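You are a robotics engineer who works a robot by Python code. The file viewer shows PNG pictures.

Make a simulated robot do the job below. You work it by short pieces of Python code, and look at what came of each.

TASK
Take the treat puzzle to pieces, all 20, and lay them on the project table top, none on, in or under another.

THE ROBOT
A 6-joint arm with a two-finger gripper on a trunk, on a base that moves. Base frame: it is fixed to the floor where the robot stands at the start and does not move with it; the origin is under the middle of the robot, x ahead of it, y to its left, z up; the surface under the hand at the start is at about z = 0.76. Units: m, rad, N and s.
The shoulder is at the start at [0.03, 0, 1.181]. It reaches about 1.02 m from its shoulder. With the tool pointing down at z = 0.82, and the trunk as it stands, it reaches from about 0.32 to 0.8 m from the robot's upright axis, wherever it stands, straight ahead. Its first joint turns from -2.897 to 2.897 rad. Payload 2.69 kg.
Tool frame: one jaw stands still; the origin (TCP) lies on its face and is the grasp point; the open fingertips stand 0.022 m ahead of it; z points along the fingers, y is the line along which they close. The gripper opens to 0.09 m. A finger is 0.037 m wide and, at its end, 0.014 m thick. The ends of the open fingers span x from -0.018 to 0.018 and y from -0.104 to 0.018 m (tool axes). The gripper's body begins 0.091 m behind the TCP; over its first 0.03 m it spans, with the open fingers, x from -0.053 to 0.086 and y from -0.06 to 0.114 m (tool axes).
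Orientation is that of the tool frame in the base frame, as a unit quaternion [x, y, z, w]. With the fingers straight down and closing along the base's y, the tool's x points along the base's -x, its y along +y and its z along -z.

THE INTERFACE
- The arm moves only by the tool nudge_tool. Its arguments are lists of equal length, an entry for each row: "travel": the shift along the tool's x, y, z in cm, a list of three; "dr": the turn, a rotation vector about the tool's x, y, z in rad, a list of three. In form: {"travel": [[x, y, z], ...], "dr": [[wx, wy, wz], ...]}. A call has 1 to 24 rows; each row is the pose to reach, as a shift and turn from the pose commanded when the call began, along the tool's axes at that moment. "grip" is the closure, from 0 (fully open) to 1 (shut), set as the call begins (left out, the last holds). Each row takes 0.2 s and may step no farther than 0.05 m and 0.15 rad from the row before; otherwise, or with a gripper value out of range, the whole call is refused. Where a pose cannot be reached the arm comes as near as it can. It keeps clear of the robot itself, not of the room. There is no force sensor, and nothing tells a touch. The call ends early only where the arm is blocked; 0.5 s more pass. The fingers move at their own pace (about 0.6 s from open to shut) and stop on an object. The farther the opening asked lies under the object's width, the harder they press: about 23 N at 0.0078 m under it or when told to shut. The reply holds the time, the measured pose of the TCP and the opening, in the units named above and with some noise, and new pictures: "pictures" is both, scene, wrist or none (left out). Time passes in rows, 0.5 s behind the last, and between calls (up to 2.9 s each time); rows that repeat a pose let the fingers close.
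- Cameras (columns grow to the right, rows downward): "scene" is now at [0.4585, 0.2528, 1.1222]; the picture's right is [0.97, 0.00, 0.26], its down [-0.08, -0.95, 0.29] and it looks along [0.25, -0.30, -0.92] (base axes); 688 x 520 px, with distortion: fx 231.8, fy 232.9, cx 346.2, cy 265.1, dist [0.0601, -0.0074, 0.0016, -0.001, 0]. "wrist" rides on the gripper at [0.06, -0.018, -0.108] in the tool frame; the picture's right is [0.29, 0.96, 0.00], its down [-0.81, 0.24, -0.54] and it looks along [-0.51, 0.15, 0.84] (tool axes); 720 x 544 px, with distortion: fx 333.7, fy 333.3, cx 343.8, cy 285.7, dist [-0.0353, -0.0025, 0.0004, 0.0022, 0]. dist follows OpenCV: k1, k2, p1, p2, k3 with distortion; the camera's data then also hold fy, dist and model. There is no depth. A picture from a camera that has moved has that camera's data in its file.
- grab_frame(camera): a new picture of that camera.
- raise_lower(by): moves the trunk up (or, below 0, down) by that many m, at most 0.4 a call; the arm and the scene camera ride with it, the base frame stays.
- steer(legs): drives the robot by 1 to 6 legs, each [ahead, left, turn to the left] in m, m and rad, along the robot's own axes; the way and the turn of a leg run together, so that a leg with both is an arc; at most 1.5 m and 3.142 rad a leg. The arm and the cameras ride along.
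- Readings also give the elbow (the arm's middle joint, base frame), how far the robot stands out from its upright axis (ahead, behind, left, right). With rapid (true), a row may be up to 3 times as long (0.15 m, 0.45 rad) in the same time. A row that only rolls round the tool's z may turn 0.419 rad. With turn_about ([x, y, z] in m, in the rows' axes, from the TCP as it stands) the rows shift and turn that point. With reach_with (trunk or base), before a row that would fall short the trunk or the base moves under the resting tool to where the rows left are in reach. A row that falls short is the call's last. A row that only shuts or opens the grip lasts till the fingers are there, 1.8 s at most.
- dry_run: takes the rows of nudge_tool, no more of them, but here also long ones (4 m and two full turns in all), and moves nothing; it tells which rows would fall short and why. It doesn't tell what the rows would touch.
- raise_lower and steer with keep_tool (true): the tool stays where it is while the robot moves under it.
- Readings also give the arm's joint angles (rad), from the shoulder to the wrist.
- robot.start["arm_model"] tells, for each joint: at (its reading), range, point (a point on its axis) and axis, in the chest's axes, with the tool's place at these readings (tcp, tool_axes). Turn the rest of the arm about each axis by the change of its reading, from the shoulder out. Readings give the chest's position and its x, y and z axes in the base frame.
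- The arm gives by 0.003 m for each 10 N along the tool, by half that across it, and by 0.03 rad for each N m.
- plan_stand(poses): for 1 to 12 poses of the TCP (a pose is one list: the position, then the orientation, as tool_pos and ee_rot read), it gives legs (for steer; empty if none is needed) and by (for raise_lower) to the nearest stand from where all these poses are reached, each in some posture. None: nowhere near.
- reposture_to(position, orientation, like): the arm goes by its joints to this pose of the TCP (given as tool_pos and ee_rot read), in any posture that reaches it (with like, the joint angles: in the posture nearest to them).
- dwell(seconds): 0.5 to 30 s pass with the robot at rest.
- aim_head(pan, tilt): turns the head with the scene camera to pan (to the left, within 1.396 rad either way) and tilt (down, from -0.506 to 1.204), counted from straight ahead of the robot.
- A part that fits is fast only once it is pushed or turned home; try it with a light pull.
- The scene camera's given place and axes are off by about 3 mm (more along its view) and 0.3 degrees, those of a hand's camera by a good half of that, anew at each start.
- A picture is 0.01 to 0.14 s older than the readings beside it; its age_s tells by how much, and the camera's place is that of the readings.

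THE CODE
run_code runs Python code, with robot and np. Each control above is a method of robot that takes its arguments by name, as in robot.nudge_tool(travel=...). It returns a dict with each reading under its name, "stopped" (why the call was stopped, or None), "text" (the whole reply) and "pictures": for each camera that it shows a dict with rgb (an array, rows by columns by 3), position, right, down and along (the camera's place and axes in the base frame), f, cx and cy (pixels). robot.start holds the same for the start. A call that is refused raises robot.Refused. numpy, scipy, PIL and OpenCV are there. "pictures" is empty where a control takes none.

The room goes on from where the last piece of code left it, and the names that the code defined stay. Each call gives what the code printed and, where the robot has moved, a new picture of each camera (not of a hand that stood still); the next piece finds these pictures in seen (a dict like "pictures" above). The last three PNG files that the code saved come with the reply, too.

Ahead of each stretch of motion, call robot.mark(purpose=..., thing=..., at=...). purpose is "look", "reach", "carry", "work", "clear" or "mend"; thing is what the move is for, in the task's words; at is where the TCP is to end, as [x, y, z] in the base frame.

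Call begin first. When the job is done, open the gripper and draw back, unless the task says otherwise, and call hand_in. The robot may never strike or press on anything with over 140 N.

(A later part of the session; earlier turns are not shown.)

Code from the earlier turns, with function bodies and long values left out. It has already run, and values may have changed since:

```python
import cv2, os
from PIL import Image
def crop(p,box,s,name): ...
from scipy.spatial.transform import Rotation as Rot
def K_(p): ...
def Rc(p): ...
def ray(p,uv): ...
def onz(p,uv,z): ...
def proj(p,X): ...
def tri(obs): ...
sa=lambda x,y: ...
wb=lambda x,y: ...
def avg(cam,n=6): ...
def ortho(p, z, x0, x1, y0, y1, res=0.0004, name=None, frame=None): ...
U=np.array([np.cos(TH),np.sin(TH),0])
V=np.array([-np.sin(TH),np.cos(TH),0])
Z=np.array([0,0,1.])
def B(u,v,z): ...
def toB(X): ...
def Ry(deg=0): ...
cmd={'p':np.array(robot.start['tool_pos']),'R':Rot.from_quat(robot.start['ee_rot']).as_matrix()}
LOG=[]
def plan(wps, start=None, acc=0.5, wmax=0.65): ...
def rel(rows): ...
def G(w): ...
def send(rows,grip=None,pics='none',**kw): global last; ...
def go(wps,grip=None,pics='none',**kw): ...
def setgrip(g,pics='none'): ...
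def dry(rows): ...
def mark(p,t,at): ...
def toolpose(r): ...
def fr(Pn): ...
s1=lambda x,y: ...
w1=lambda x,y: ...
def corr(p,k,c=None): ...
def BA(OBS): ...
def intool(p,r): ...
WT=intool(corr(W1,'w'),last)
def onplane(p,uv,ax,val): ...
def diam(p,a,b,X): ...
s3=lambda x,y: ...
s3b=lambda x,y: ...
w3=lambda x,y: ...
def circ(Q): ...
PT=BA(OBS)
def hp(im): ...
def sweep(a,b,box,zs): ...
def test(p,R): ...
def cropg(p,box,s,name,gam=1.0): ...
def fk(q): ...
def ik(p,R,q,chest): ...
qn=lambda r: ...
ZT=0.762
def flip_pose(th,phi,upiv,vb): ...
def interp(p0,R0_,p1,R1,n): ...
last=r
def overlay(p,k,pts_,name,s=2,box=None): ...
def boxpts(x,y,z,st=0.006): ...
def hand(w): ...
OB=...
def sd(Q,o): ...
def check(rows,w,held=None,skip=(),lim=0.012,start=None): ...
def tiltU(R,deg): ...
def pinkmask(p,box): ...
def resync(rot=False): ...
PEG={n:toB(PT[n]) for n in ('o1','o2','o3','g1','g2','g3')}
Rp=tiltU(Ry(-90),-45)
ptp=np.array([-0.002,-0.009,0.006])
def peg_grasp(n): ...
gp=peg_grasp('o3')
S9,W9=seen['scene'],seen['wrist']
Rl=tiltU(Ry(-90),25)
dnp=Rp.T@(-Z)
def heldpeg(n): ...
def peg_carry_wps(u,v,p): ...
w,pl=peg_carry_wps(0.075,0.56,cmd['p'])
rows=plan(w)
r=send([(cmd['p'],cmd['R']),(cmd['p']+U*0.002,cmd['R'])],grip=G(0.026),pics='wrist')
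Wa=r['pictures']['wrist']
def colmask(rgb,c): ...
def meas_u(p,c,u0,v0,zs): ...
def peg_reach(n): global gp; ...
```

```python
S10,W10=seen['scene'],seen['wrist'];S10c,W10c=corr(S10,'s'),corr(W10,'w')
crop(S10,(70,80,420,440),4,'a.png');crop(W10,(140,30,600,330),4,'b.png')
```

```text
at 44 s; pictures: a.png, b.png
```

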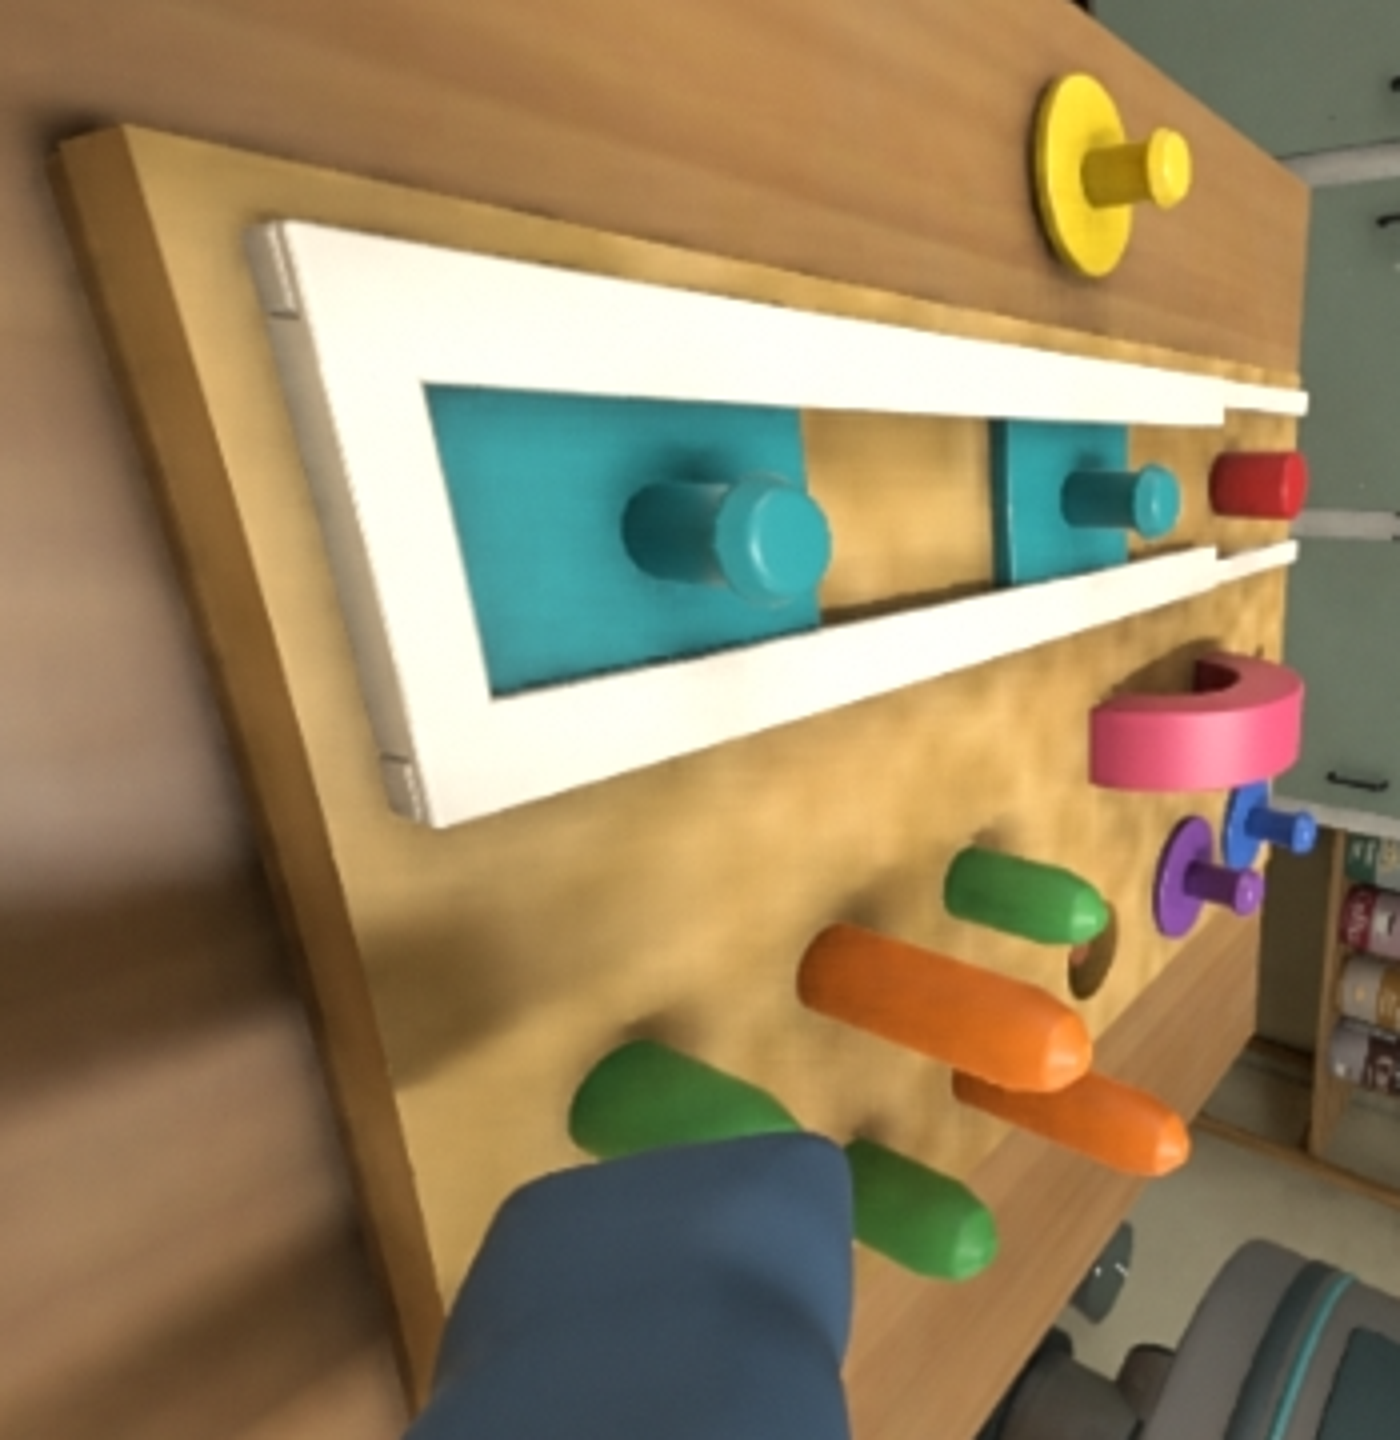

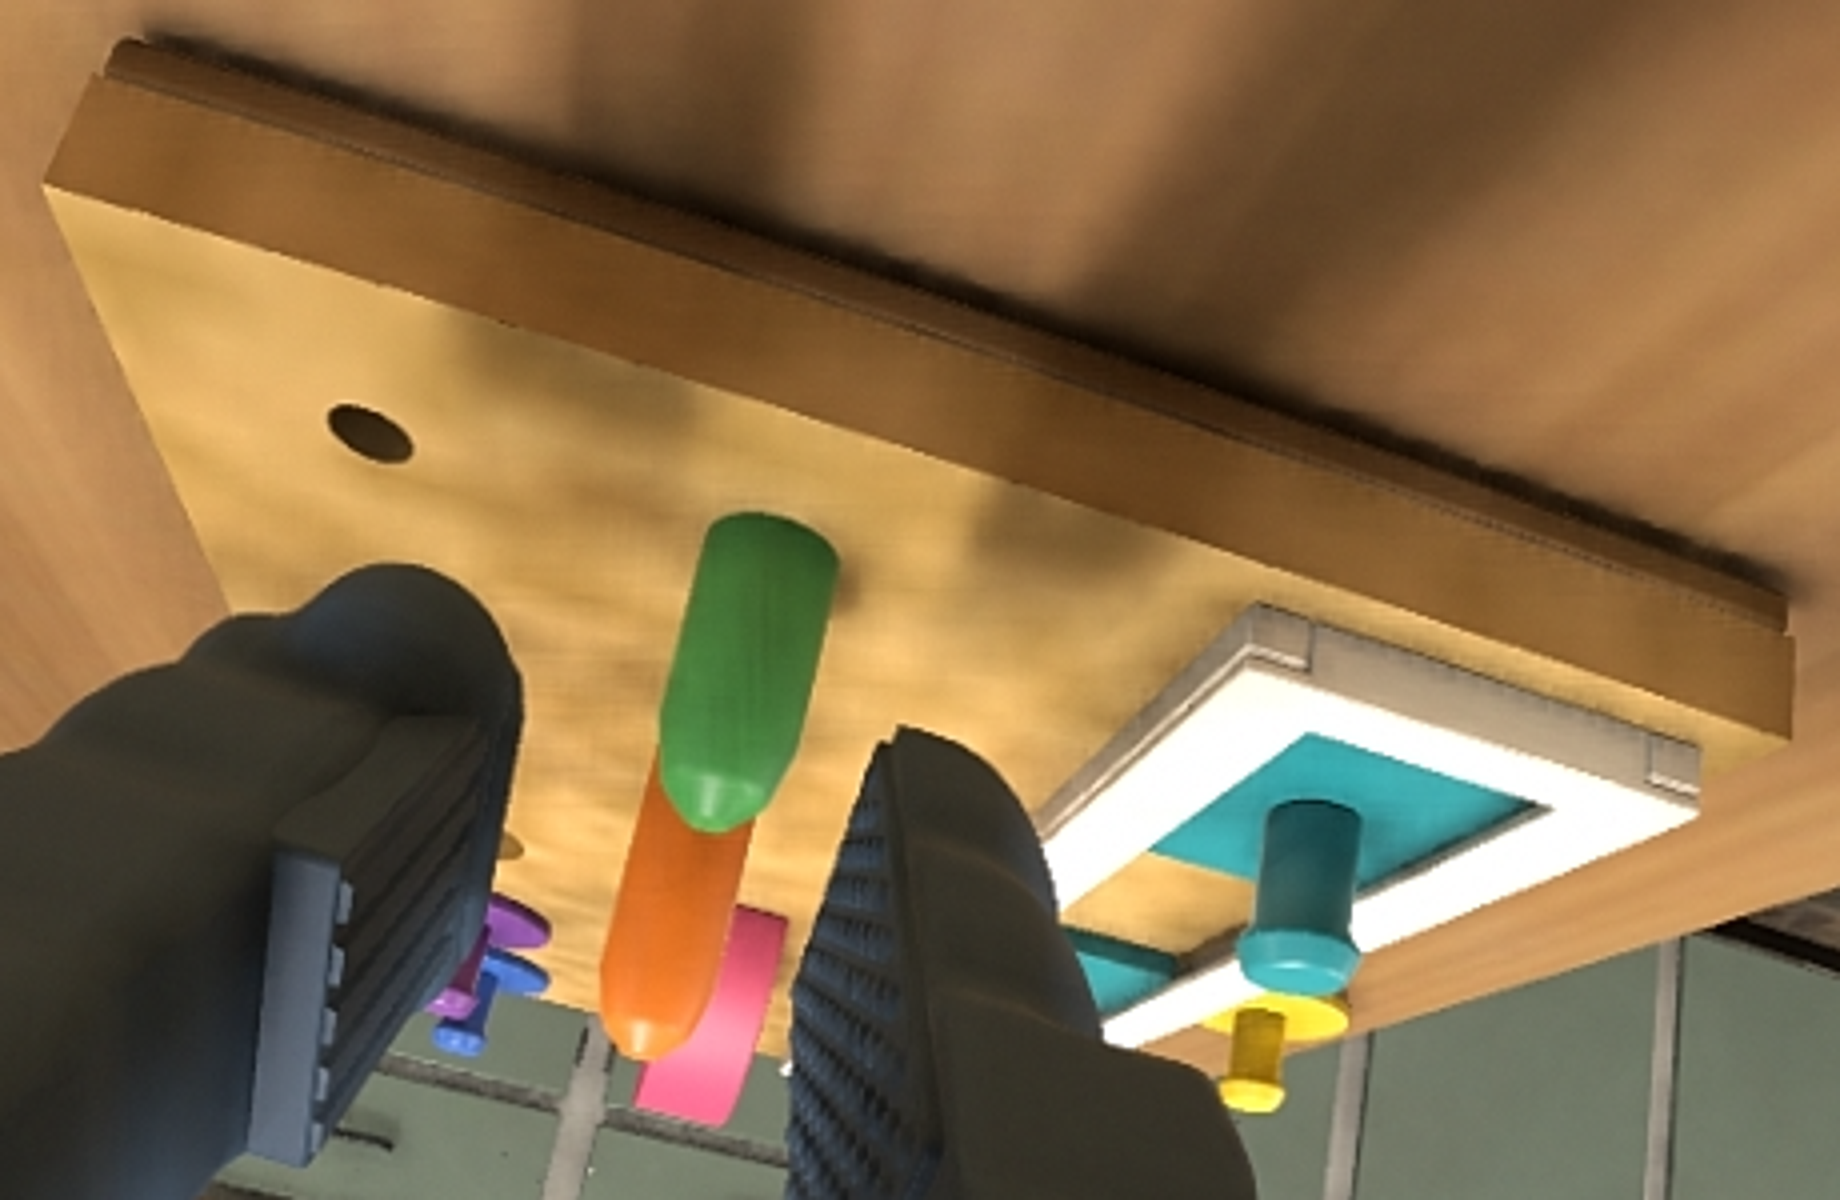

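```python
sA=lambda x,y:(70+(x+.5)/4-.5,80+(y+.5)/4-.5);wA=lambda x,y:(140+(x+.5)/4-.5,30+(y+.5)/4-.5)
for n,a,b in [('cFL',(124,124),(1791,741)),('cFLb',(60,143),(1795,636)),('railFL',(287,220),(1697,816)),('railNL',(438,828),(1249,670)),('inF',(420,380),(1553,806)),('inN',(490,701),(1307,730)),('sl2',(788,540),(1298,977)),('o2',(1078,1053),(641,1052)),('yel',(1176,168),(1252,1102)),('blue',(1307,832),(456,1047))]:
    X,e=tri([(S10c,sA(*a)),(W10c,wA(*b))]);print(n,toB(X),e,toB(PT[n]) if n in PT else '')
for z in (0.7855,0.7865,0.7875):print(z,'hole',toB(onz(W10c,wA(370,433),z)),'cNL',toB(onz(W10c,wA(43,183),z)))
print('base bottom',toB(onz(W10c,wA(128,38),ZT)),toB(onz(W10c,wA(1787,598),ZT)))
```

```text
cFL [0.2108 0.3374 0.7845] [1.8, 1.8] 
cFLb [0.2108 0.3375 0.7695] [1.9, 1.9] 
railFL [0.2035 0.3311 0.7949] [1.7, 1.7] [0.2051 0.3325 0.7955]
railNL [0.1398 0.331  0.7955] [2.1, 2.1] [0.1409 0.3316 0.7952]
inF [0.1897 0.3222 0.7945] [1.5, 1.5] 
inN [0.1532 0.3224 0.7952] [1.7, 1.7] 
sl2 [0.1722 0.2939 0.8171] [1.9, 1.9] [0.1746 0.2946 0.8143]
o2 [0.0844 0.2645 0.8454] [1.1, 1.1] [0.0857 0.2655 0.8435]
yel [0.2529 0.1352 0.7957] [2.1, 2.1] [0.036  0.1592 0.8152]
blue [0.036  0.0338 0.8162] [0.8, 0.8] [0.0371 0.0344 0.815 ]
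0.7855 hole [0.0322 0.311  0.7855] cNL [0.0016 0.3386 0.7855]
0.7865 hole [0.0327 0.3126 0.7865] cNL [0.0024 0.3399 0.7865]
0.7875 hole [0.0332 0.3142 0.7875] cNL [0.0032 0.3413 0.7875]
base bottom [0.0012 0.335  0.762 ] [0.213  0.3367 0.762 ]
at 44 s; pictures: none, as the robot has not moved
```

```python
def peg_grip(n,u=None):
    global gp
    if u is not None:PEG[n][0]=u
    resync();gp=peg_grasp(n)+U*0.0005
    go([(gp+U*0.003-Rp[:,2]*0.008,None,0.1,0.006),(gp,None,0.04)])
    r=setgrip(G(0.0125));print('chest',r['chest axes'][2]);return r
def pull(thing,h=0.02):
    p=cmd['p'].copy();mark('work',thing,p+Z*h)
    zz=[0.0015,0.003,0.0045,0.006,0.008,0.011,0.015,h]
    r=send([(p+Z*z,cmd['R']) for z in zz],pics='both');print('chest',r['chest axes'][2]);return r
peg_grip('g3',0.0841);r=pull('green peg')
```

```text
t 45.4 rows 4 B [0.0962 0.316  0.8174] err mm [2.7 0.3 0.6] rot [-0.004  0.001  0.003] w 0.0325 stop None
t 46.3 rows 1 B [0.0951 0.3163 0.8167] err mm [ 1.6  0.8 -0.1] rot [-0.006 -0.003  0.002] w 0.0165 stop None
chest [0.0035, 0.0023, 1.0]
t 48.1 rows 8 B [0.0954 0.3162 0.8379] err mm [1.9 0.7 1.1] rot [-0.006 -0.005  0.004] w 0.0118 stop None
chest [0.0037, 0.0021, 1.0]
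at 48 s; pictures: scene, wrist
```

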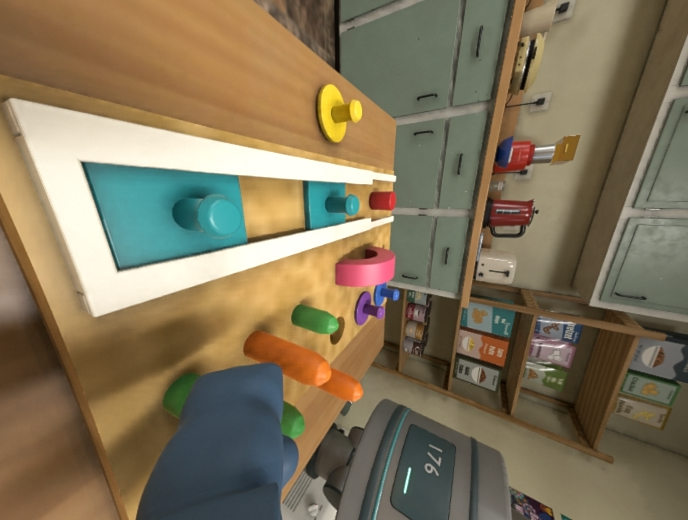

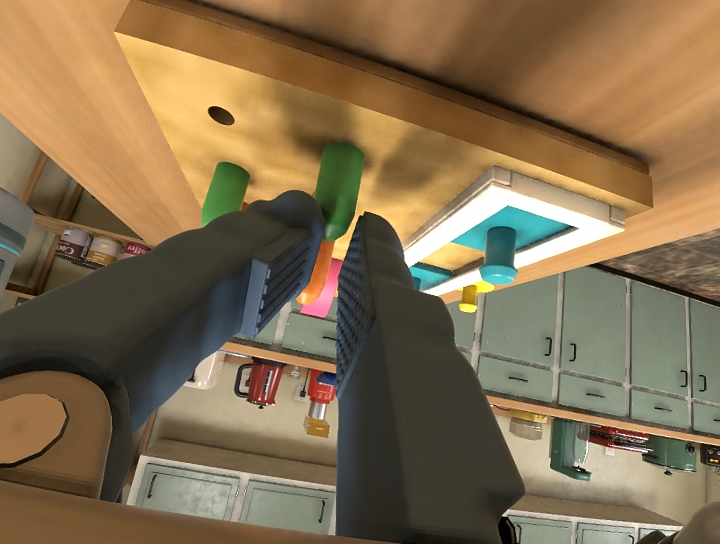

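```python
def cur(): return np.array(last['tool_pos'])
def peg_grasp(n):
    b=PEG[n];return B(b[0]+0.0088,b[1]+0.001,0.826 if n[0]=='o' else 0.8162)
cmd['p']=cur()-np.array([0.0003,0,0.0003])
gp=peg_grasp('g3');mark('mend','green peg',gp)
p=cmd['p'].copy()
rows=[(p+U*0.002,Rp),(p+U*0.002,Rp)]+plan([(gp+U*0.003+Z*0.006,None,0.06,0.004),(gp,None,0.03)],start=(p+U*0.002,Rp))
r=send(rows,grip=G(0.030));print(toB(gp))
```

```text
t 49.5 rows 5 B [0.0934 0.3108 0.8169] err mm [0.5 0.2 0.7] rot [-0.009 -0.006  0.002] w 0.0296 stop None
[0.0929 0.3106 0.8162]
at 50 s; pictures: scene, wrist
```

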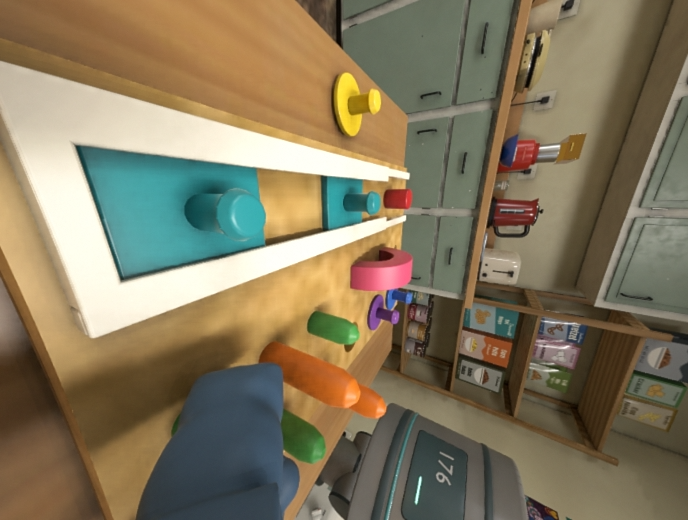

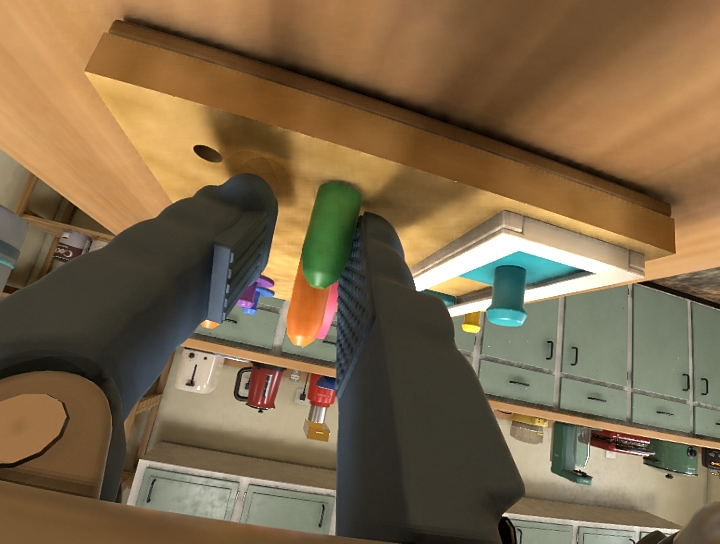

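```python
def axis_y(p,c,off=0.0):
    # y of the peg's axis in the tool frame, from the hand camera (pose-free)
    q=dict(WT);m=colmask(p['rgb'],c).astype(np.float32);ys=np.arange(-0.026,0.008,0.0001);out=[]
    for s in np.arange(0.0,0.026,0.004):
        P_=np.array([[-off*0.707+s*0.707,y,off*0.707+s*0.707] for y in ys]);uv=proj(q,P_).astype(np.float32)
        t=cv2.remap(m,uv[None,:,0],uv[None,:,1],cv2.INTER_LINEAR)[0]>0.5;i=len(ys)//2
        if not t[i]:continue
        a=i;b=i
        while a>0 and t[a-1]:a-=1
        while b<len(ys)-1 and t[b+1]:b+=1
        out.append((s,ys[a],ys[b]))
    return np.array(out).T
print(axis_y(W9,'o',0.003));print(axis_y(seen['wrist'],'g',0.001))
print(meas_u(seen['wrist'],'g',0.0841,0.3096,np.arange(0.792,0.815,0.004)).T)
```

```text
[[ 0.      0.004   0.008   0.012   0.016   0.02    0.024 ]
 [-0.0164 -0.0162 -0.0157 -0.0157 -0.0159 -0.0164 -0.0167]
 [ 0.0004  0.0006  0.0002  0.0006  0.0002  0.0006  0.001 ]]
[[ 0.      0.004   0.008   0.012   0.016   0.02    0.024 ]
 [-0.0162 -0.0172 -0.0169 -0.0165 -0.0161 -0.0165 -0.0164]
 [-0.0009  0.0002  0.0002  0.0002  0.0002  0.0005 -0.0006]]
[[0.0837 0.0841 0.0842 0.0839 0.084  0.0835]
 [0.016  0.0168 0.0166 0.0166 0.0171 0.0174]]
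at 50 s; pictures: none, as the robot has not moved
```

```python
r=setgrip(1.0);print('chest',r['chest axes'][2]);r=pull('green peg')
```

```text
t 50.1 rows 1 B [0.093  0.3092 0.8159] err mm [-0.1 -1.3 -0.3] rot [-0.009 -0.006  0.002] w 0.0163 stop None
chest [0.004, 0.0021, 1.0]
t 52.2 rows 8 B [0.0934 0.3103 0.8386] err mm [ 0.5 -0.3  2.4] rot [-0.011 -0.004  0.002] w 0.0163 stop None
chest [0.0037, 0.0021, 1.0]
at 52 s; pictures: scene, wrist
```

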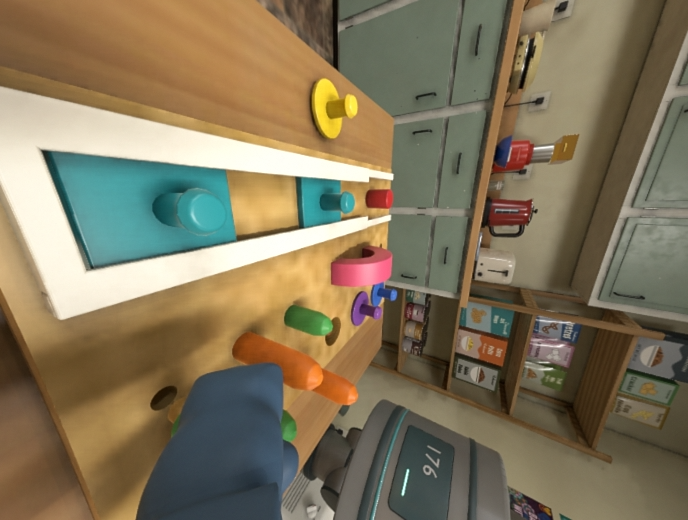

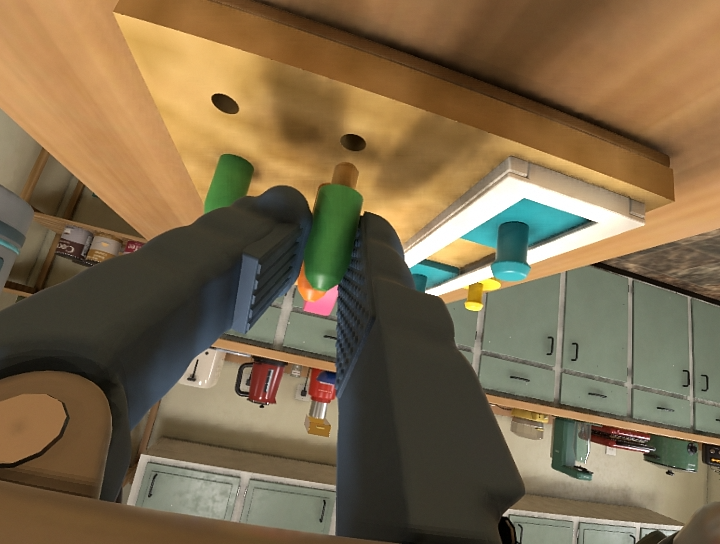

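```python
ptp=np.array([0,-0.0085,0.0])
def peg_lay(n,u,v):
    OB.pop(n,None);a=21 if n[0]=='o' else 17;name=('orange' if n[0]=='o' else 'green')+' peg'
    pl=B(u+0.009,v,ZT+0.022*np.cos(np.radians(a))+0.0165*np.sin(np.radians(a))+0.0022);p=cmd['p'].copy()
    rows=plan([(p+Z*0.02+V*0.03,tiltU(Ry(-90),-41),0.15,0.02),(pl+Z*0.06-V*0.015,tiltU(Ry(-90),a-5),0.23,0.04),(pl+Z*0.012,tiltU(Ry(-90),a),0.12),(pl,None,0.04)])
    res=check(rows,0.017,heldpeg(n),lim=0.008)
    assert all(k[1]=='table' and v_[0]>-0.001 or v_[0]>0.004 for k,v_ in res.items()),res
    mark('carry',name,pl);send(rows)
    mark('clear',name,pl+Z*0.04)
    r=send([(cmd['p'],cmd['R']),(cmd['p']+U*0.002,cmd['R'])],grip=G(0.027),pics='both')
    OB['L_'+n]=('b',(u-0.009,u+0.009),(v-0.02,v+0.055),(ZT,ZT+0.017))
    Image.fromarray(r['pictures']['wrist']['rgb']).save('b.png')
    return r
def peg_reach(n):
    gp=peg_grasp(n);pre=gp-Rp[:,2]*0.04+U*0.004;p=cmd['p'].copy()
    rows=plan([(p+Z*0.035-V*0.004,None,0.12,0.02),(pre+Z*0.025+V*0.035,tiltU(Ry(-90),-38),0.23,0.03),(pre,Rp,0.15)])
    res=check(rows,0.03,lim=0.008)
    assert all(v[1]<3 or v[0]>0.003 for v in res.values()),res
    mark('reach',('orange' if n[0]=='o' else 'green')+' peg',gp)
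    r=send(rows,grip=G(0.031),pics='wrist')
    m=meas_u(r['pictures']['wrist'],n[0],PEG[n][0],PEG[n][1],np.arange(0.792,0.815,0.004));print('expected',PEG[n],'\n',m.T)
    return m
def peg_take(n,m):
    good=m[np.abs(m[:,1]-0.0165)<0.0015];assert len(good)>=2 and abs(np.median(good[:,0])-PEG[n][0])<0.003
    PEG[n][0]=np.median(good[:,0]);gp=peg_grasp(n)+U*0.0007
    r=go([(gp+U*0.003-Rp[:,2]*0.008,None,0.1,0.006),(gp,None,0.04)],pics='wrist')
    a=axis_y(r['pictures']['wrist'],n[0],0.001);ok=np.abs(a[2]-a[1]-0.0165)<0.0015
    gap=-0.0080-np.median((a[1]+a[2])[ok]/2) if ok.sum()>=2 else toB(cur())[0]-PEG[n][0]-0.009
    print('gap',gap,ok.sum(),'by pose',toB(cur())[0]-PEG[n][0]-0.009)
    send([(cmd['p']-U*float(np.clip(gap-0.0002,-0.002,0.002)),cmd['R'])]*2,grip=1.0)
    assert 0.014<last['grip_width']<0.019
    return pull(('orange' if n[0]=='o' else 'green')+' peg')
peg_lay('g3',0.022,0.56)
m=peg_reach('g2')
```

```text
rows 14 close: {('mov', 'table'): (0.0008, 13), ('fix', 'table'): (0.0018, 13)}
t 55.4 rows 14 B [0.0282 0.5592 0.7889] err mm [-2.9 -0.3 -1.2] rot [-0.003 -0.001  0.004] w 0.0163 stop None
t 56.5 rows 2 B [0.0308 0.5597 0.7891] err mm [-2.3  0.1 -1. ] rot [-0.006  0.     0.001] w 0.0275 stop None
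rows 12 close: {('fix', 'table'): (0.0061, 0), ('fix', 'L_g3'): (0.002, 0), ('mov', 'table'): (0.0052, 0)}
t 59.3 rows 12 B [0.0456 0.2932 0.8449] err mm [-0.3 -0.9  0.4] rot [-0.003 -0.005  0.006] w 0.0305 stop None
expected [0.0329 0.2649 0.8239] 
 [[0.0315 0.0317 0.0314 0.0316 0.0316 0.0318]
 [0.0163 0.0161 0.0164 0.0167 0.0164 0.0163]]
at 59 s; pictures: scene, wrist, b.png
```

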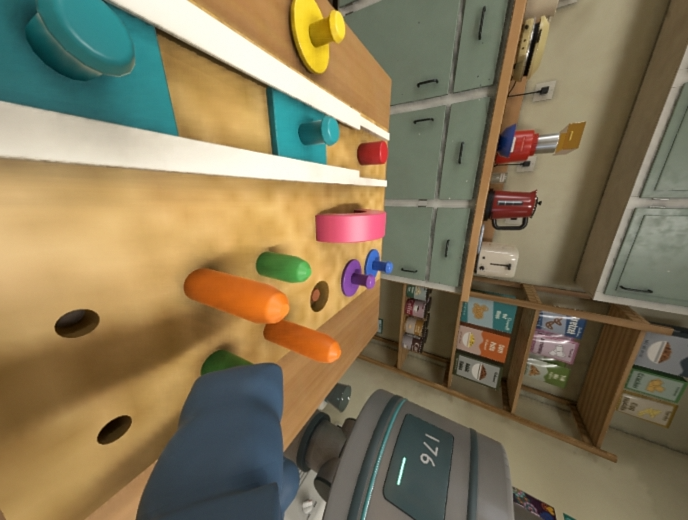

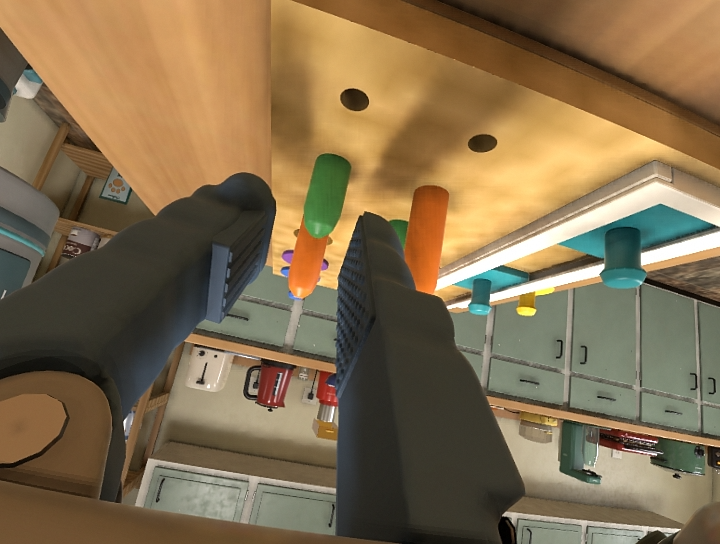

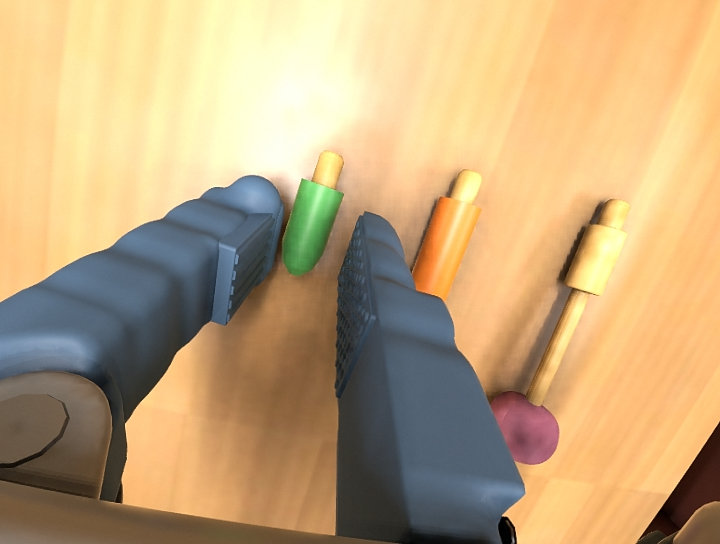

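```python
r=peg_take('g2',m)
```

```text
t 60.5 rows 4 B [0.0404 0.2656 0.817 ] err mm [-0.8 -0.2  0.8] rot [-0.004 -0.009  0.004] w 0.0305 stop None
gap 0.00012500000000010766 6 by pose -0.00022162015143904583
t 61.4 rows 2 B [0.0399 0.2656 0.8166] err mm [-1.3 -0.   0.4] rot [-0.005 -0.001  0.007] w 0.0159 stop None
t 63.5 rows 8 B [0.0409 0.2668 0.8381] err mm [-0.1  1.   1.9] rot [-0.004 -0.     0.007] w 0.0165 stop None
chest [0.0035, 0.002, 1.0]
at 63 s; pictures: scene, wrist
```

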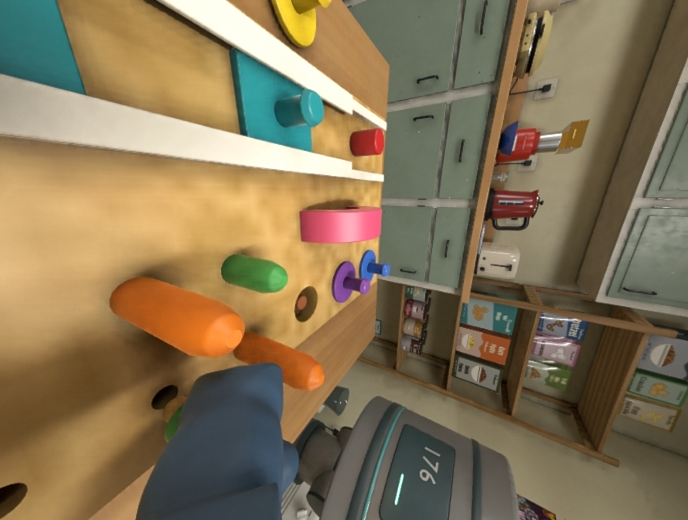

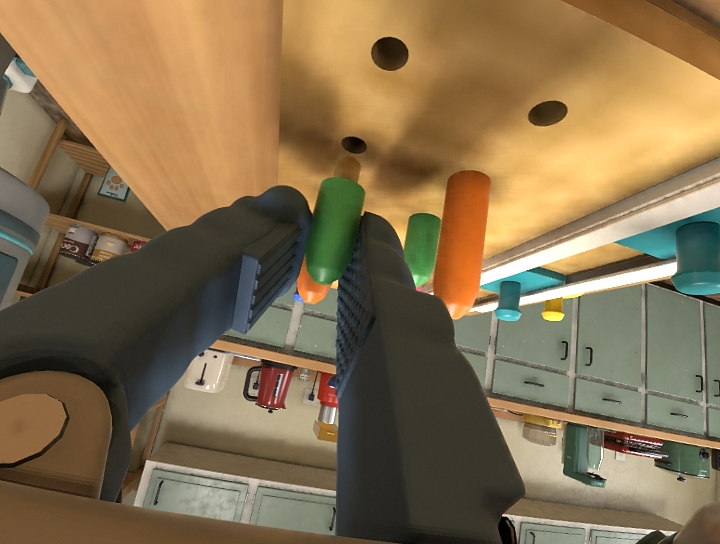

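```python
peg_lay('g2',0.075,0.455)
m=peg_reach('o2')
r=peg_take('o2',m)
```

```text
rows 14 close: {('mov', 'table'): (0.0008, 13), ('fix', 'table'): (0.0018, 13)}
t 66.6 rows 14 B [0.0828 0.4532 0.7898] err mm [-1.5 -1.6 -0.3] rot [-0.004 -0.001  0.006] w 0.0165 stop None
t 67.9 rows 2 B [0.0849 0.4548 0.7901] err mm [-1.1 -0.   0. ] rot [-0.006 -0.001  0.006] w 0.0273 stop None
rows 12 close: {('fix', 'table'): (0.0061, 0), ('fix', 'L_g2'): (0.002, 0), ('mov', 'table'): (0.0051, 0), ('fix', 'o2'): (0.0056, 11)}
t 70.7 rows 12 B [0.0973 0.2945 0.8531] err mm [-1.2 -0.1 -1.2] rot [-0.005  0.001  0.001] w 0.0305 stop None
expected [0.0857 0.2655 0.8435] 
 [[0.0852 0.0855 0.0854 0.0855 0.0855 0.0855]
 [0.0174 0.0173 0.0172 0.0175 0.0174 0.0175]]
t 71.9 rows 4 B [0.0953 0.2652 0.8267] err mm [ 0.1 -1.3  0.7] rot [-0.005  0.001  0.001] w 0.0305 stop None
gap 0.0016000000000000979 7 by pose 0.0008460077790863555
t 72.3 rows 2 B [0.0937 0.2655 0.8253] err mm [ 0.  -1.  -0.7] rot [-0.005  0.001  0.001] w 0.0164 stop None
t 74.3 rows 8 B [0.0929 0.265  0.847 ] err mm [-0.9 -1.4  1. ] rot [-0.005  0.001  0.001] w 0.0164 stop None
chest [0.0038, 0.0018, 1.0]
at 74 s; pictures: scene, wrist, b.png
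```

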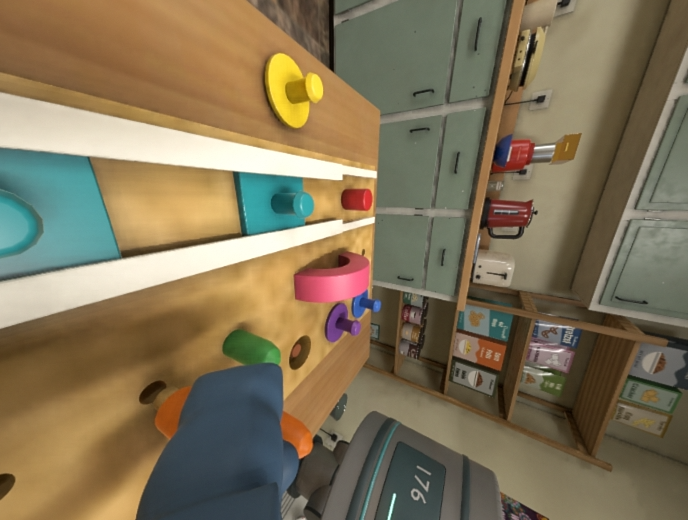

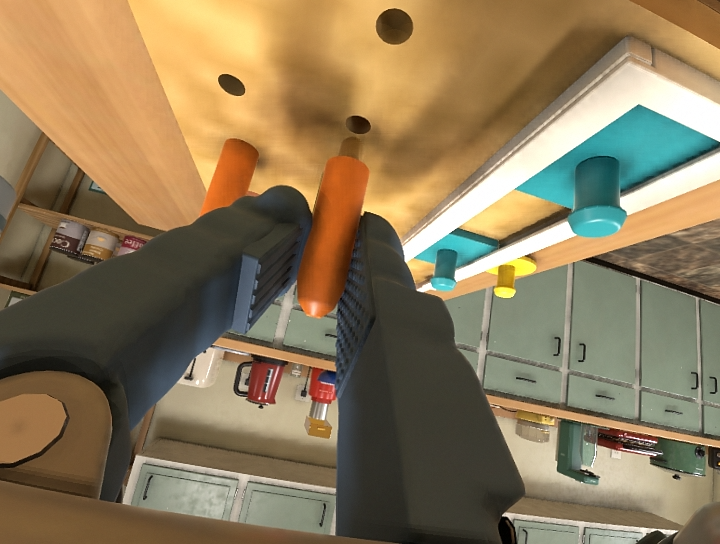

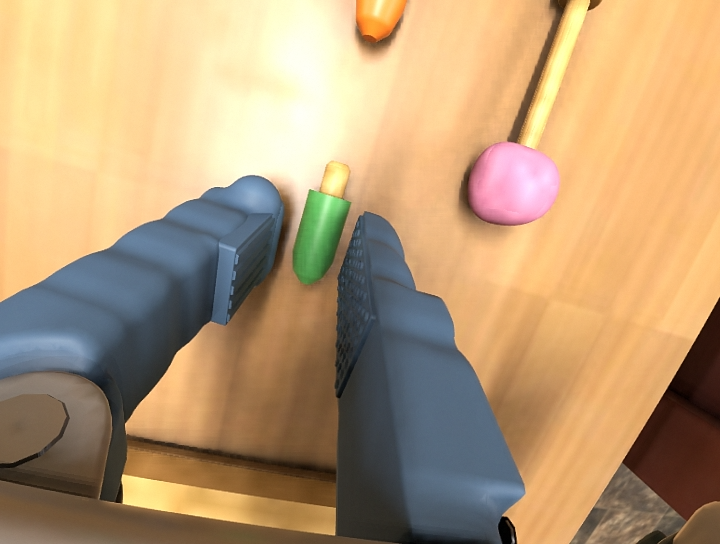

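```python
r=peg_lay('o2',0.022,0.455)
Image.fromarray(r['pictures']['scene']['rgb']).save('a.png')
m=peg_reach('o1')
r=peg_take('o1',m)
```

```text
rows 14 close: {('mov', 'table'): (0.0007, 13), ('fix', 'table'): (0.0017, 13), ('held', 'table'): (0.0075, 13)}
t 77.7 rows 14 B [0.029  0.4559 0.7891] err mm [-1.8  1.2 -1.6] rot [-0.007 -0.003  0.005] w 0.0164 stop None
t 78.6 rows 2 B [0.0313 0.4554 0.7898] err mm [-1.7  0.7 -0.9] rot [-0.007 -0.001  0.007] w 0.0274 stop None
rows 13 close: {('fix', 'table'): (0.0058, 0), ('fix', 'L_o2'): (0.002, 0), ('mov', 'table'): (0.0048, 0), ('fix', 'o1'): (0.0048, 12)}
t 82.4 rows 13 B [0.0453 0.2501 0.8538] err mm [-0.7  0.3 -0.5] rot [-0.001 -0.002  0.003] w 0.0311 stop None
expected [0.0332 0.2206 0.846 ] 
 [[0.0322 0.0321 0.0319 0.0322 0.0322 0.0321]
 [0.0171 0.0179 0.0178 0.0175 0.0175 0.0175]]
t 83.6 rows 4 B [0.041  0.2207 0.8261] err mm [-0.8 -0.7  0.1] rot [-0.001 -0.002  0.003] w 0.0311 stop None
gap 0.0005500000000001042 7 by pose -0.00015515942065483755
t 84.6 rows 2 B [0.0407 0.2206 0.8265] err mm [-0.7 -0.9  0.5] rot [ 0.    -0.002  0.006] w 0.0162 stop None
t 86.6 rows 8 B [0.0413 0.2196 0.8453] err mm [-0.3 -2.  -0.7] rot [-0.001 -0.005  0.004] w 0.0158 stop None
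chest [0.0043, 0.0017, 1.0]
at 87 s; pictures: scene, wrist, b.png, a.png
```

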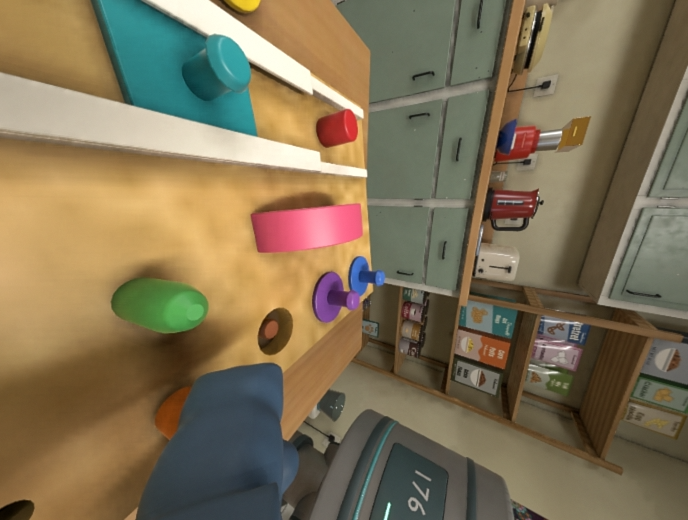

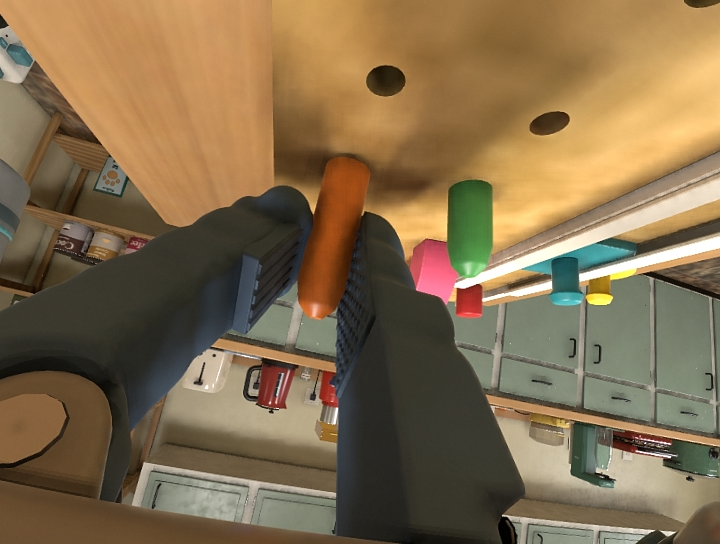

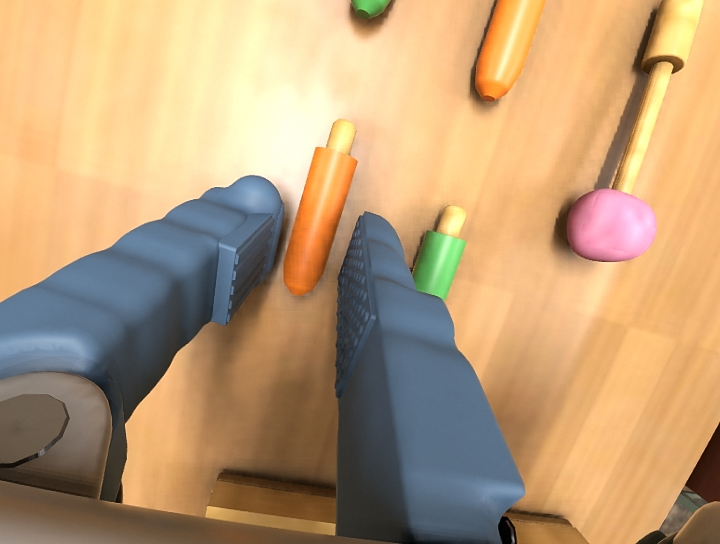

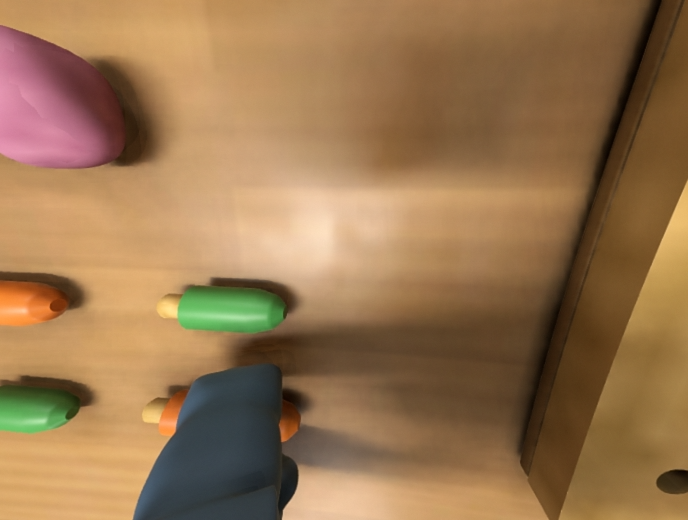

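```python
mark('mend','orange peg',cmd['p']-Z*0.013)
p=cmd['p'].copy()
r=send([(p-Z*z,cmd['R']) for z in (0.004,0.009,0.013)]);print(r['chest axes'][2])
```

```text
t 87.5 rows 3 B [0.0398 0.2215 0.8316] err mm [-1.4  0.1 -1.4] rot [-0.004 -0.     0.007] w 0.0163 stop None
[0.004, 0.0019, 1.0]
at 88 s; pictures: scene, wrist
```

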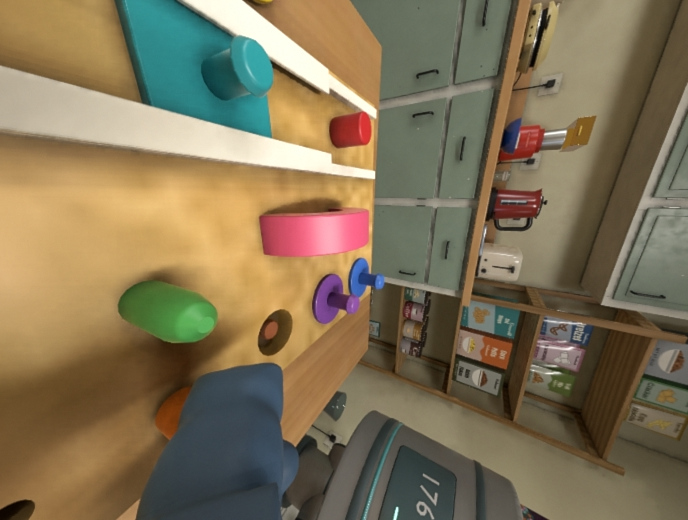

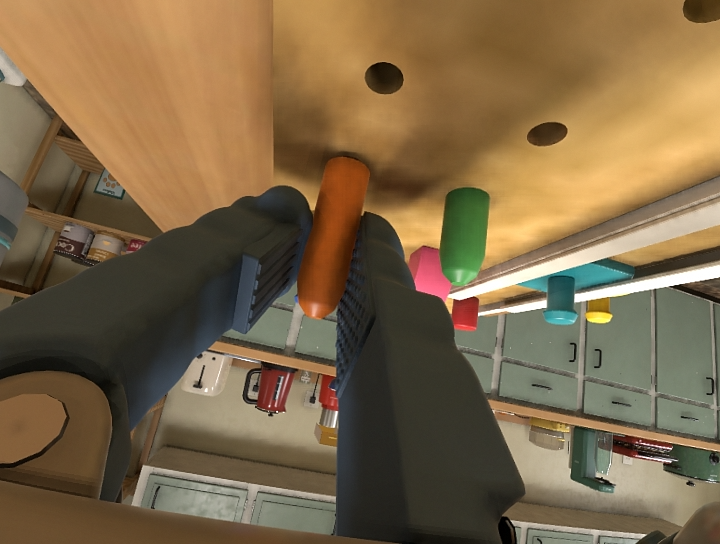

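```python
Wn=seen['wrist'];crop(Wn,(270,120,510,340),6,'a.png')
print(meas_u(Wn,'o',0.032,0.2206,np.arange(0.798,0.842,0.004)).T)
print(meas_u(Wn,'g',0.0846,0.2212,np.arange(0.792,0.82,0.004)).T)
Wc=corr(Wn,'w');print('holes',toB(onz(Wc,(384,78),0.7865)),toB(onz(Wc,(547,134),0.7865)))
Wc=corr(LOG[-5]['pictures']['wrist'],'w');Image.fromarray(LOG[-4]['pictures']['wrist']['rgb']).save('b.png');print(toB(LOG[-4]['tool_pos']))
```

```text
[[0.0317 0.0317 0.0318 0.032  0.032  0.0319 0.032  0.0319 0.0318 0.0319 0.0318]
 [0.0178 0.0174 0.0175 0.0176 0.0176 0.0169 0.0167 0.0168 0.0171 0.0174 0.017 ]]
[[0.0846 0.0849 0.0852 0.085  0.0855 0.0856 0.085 ]
 [0.0184 0.0177 0.0181 0.0184 0.0182 0.0181 0.0175]]
holes [0.0321 0.2621 0.7865] [0.0852 0.2636 0.7865]
[0.041  0.2207 0.8261]
at 88 s; pictures: a.png, b.png
```

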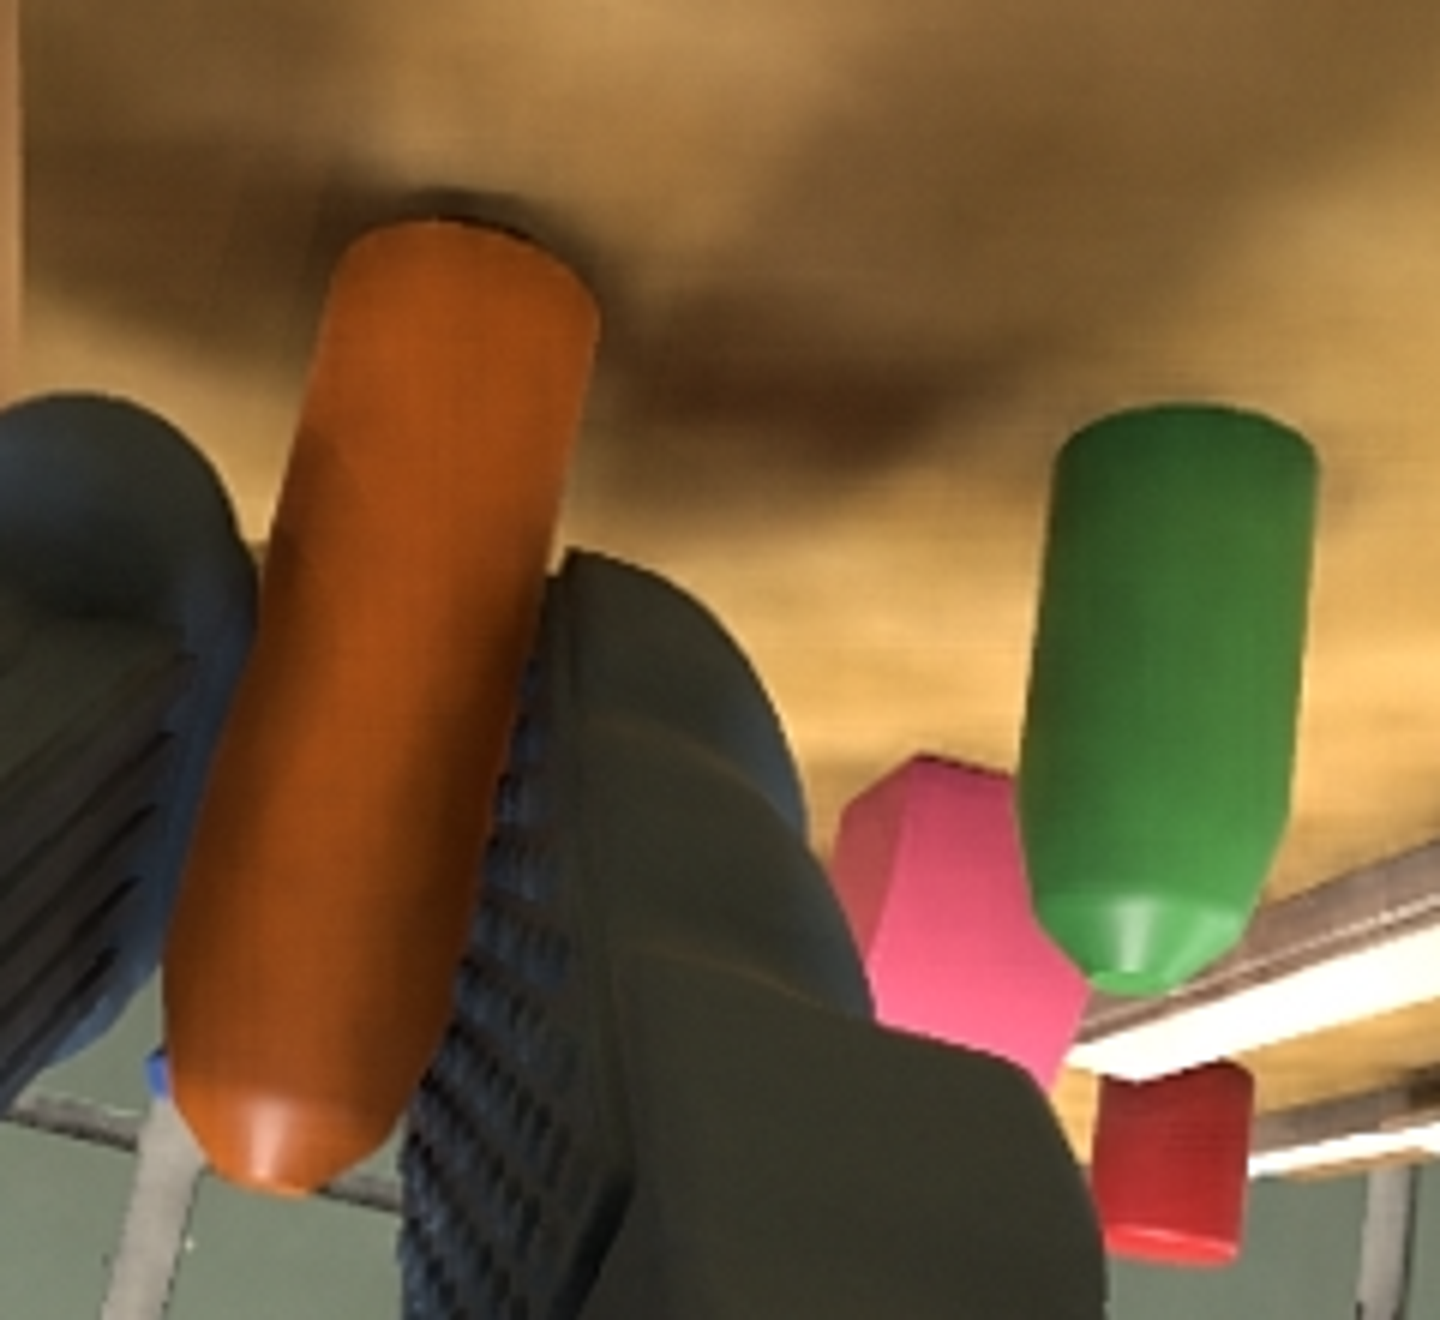

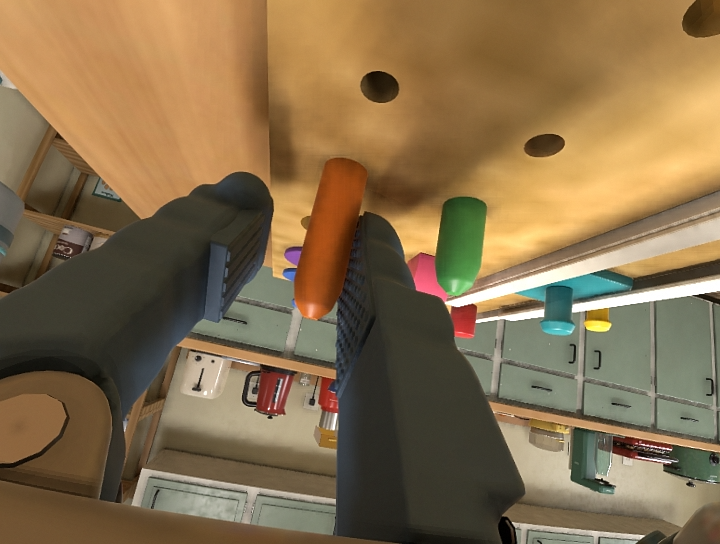

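```python
def twist_rows(c,seq):
    p,R=cmd['p'].copy(),cmd['R'].copy();rows=[]
    for dz,a in seq:
        Q=Rot.from_rotvec(Z*np.radians(a)).as_matrix();rows.append((c+Q@(p-c)+Z*dz,Q@R))
    return rows
c=cmd['p']-U*0.0083
rows=twist_rows(c,[(0.0005,5),(0.001,12),(0.002,20),(0.003,25),(0.004,20),(0.005,12),(0.006,5),(0.007,0)])
check(rows,0.0165,skip=('o1',),lim=0.008)
mark('work','orange peg',rows[-1][0])
r=send(rows);print(r['chest axes'][2])
```

```text
rows 8 close: {}
t 89.5 rows 8 B [0.0411 0.2231 0.8411] err mm [0.1 1.5 1.1] rot [-0.004  0.006 -0.001] w 0.0163 stop None
[0.0037, 0.0017, 1.0]
at 90 s; pictures: scene, wrist
```

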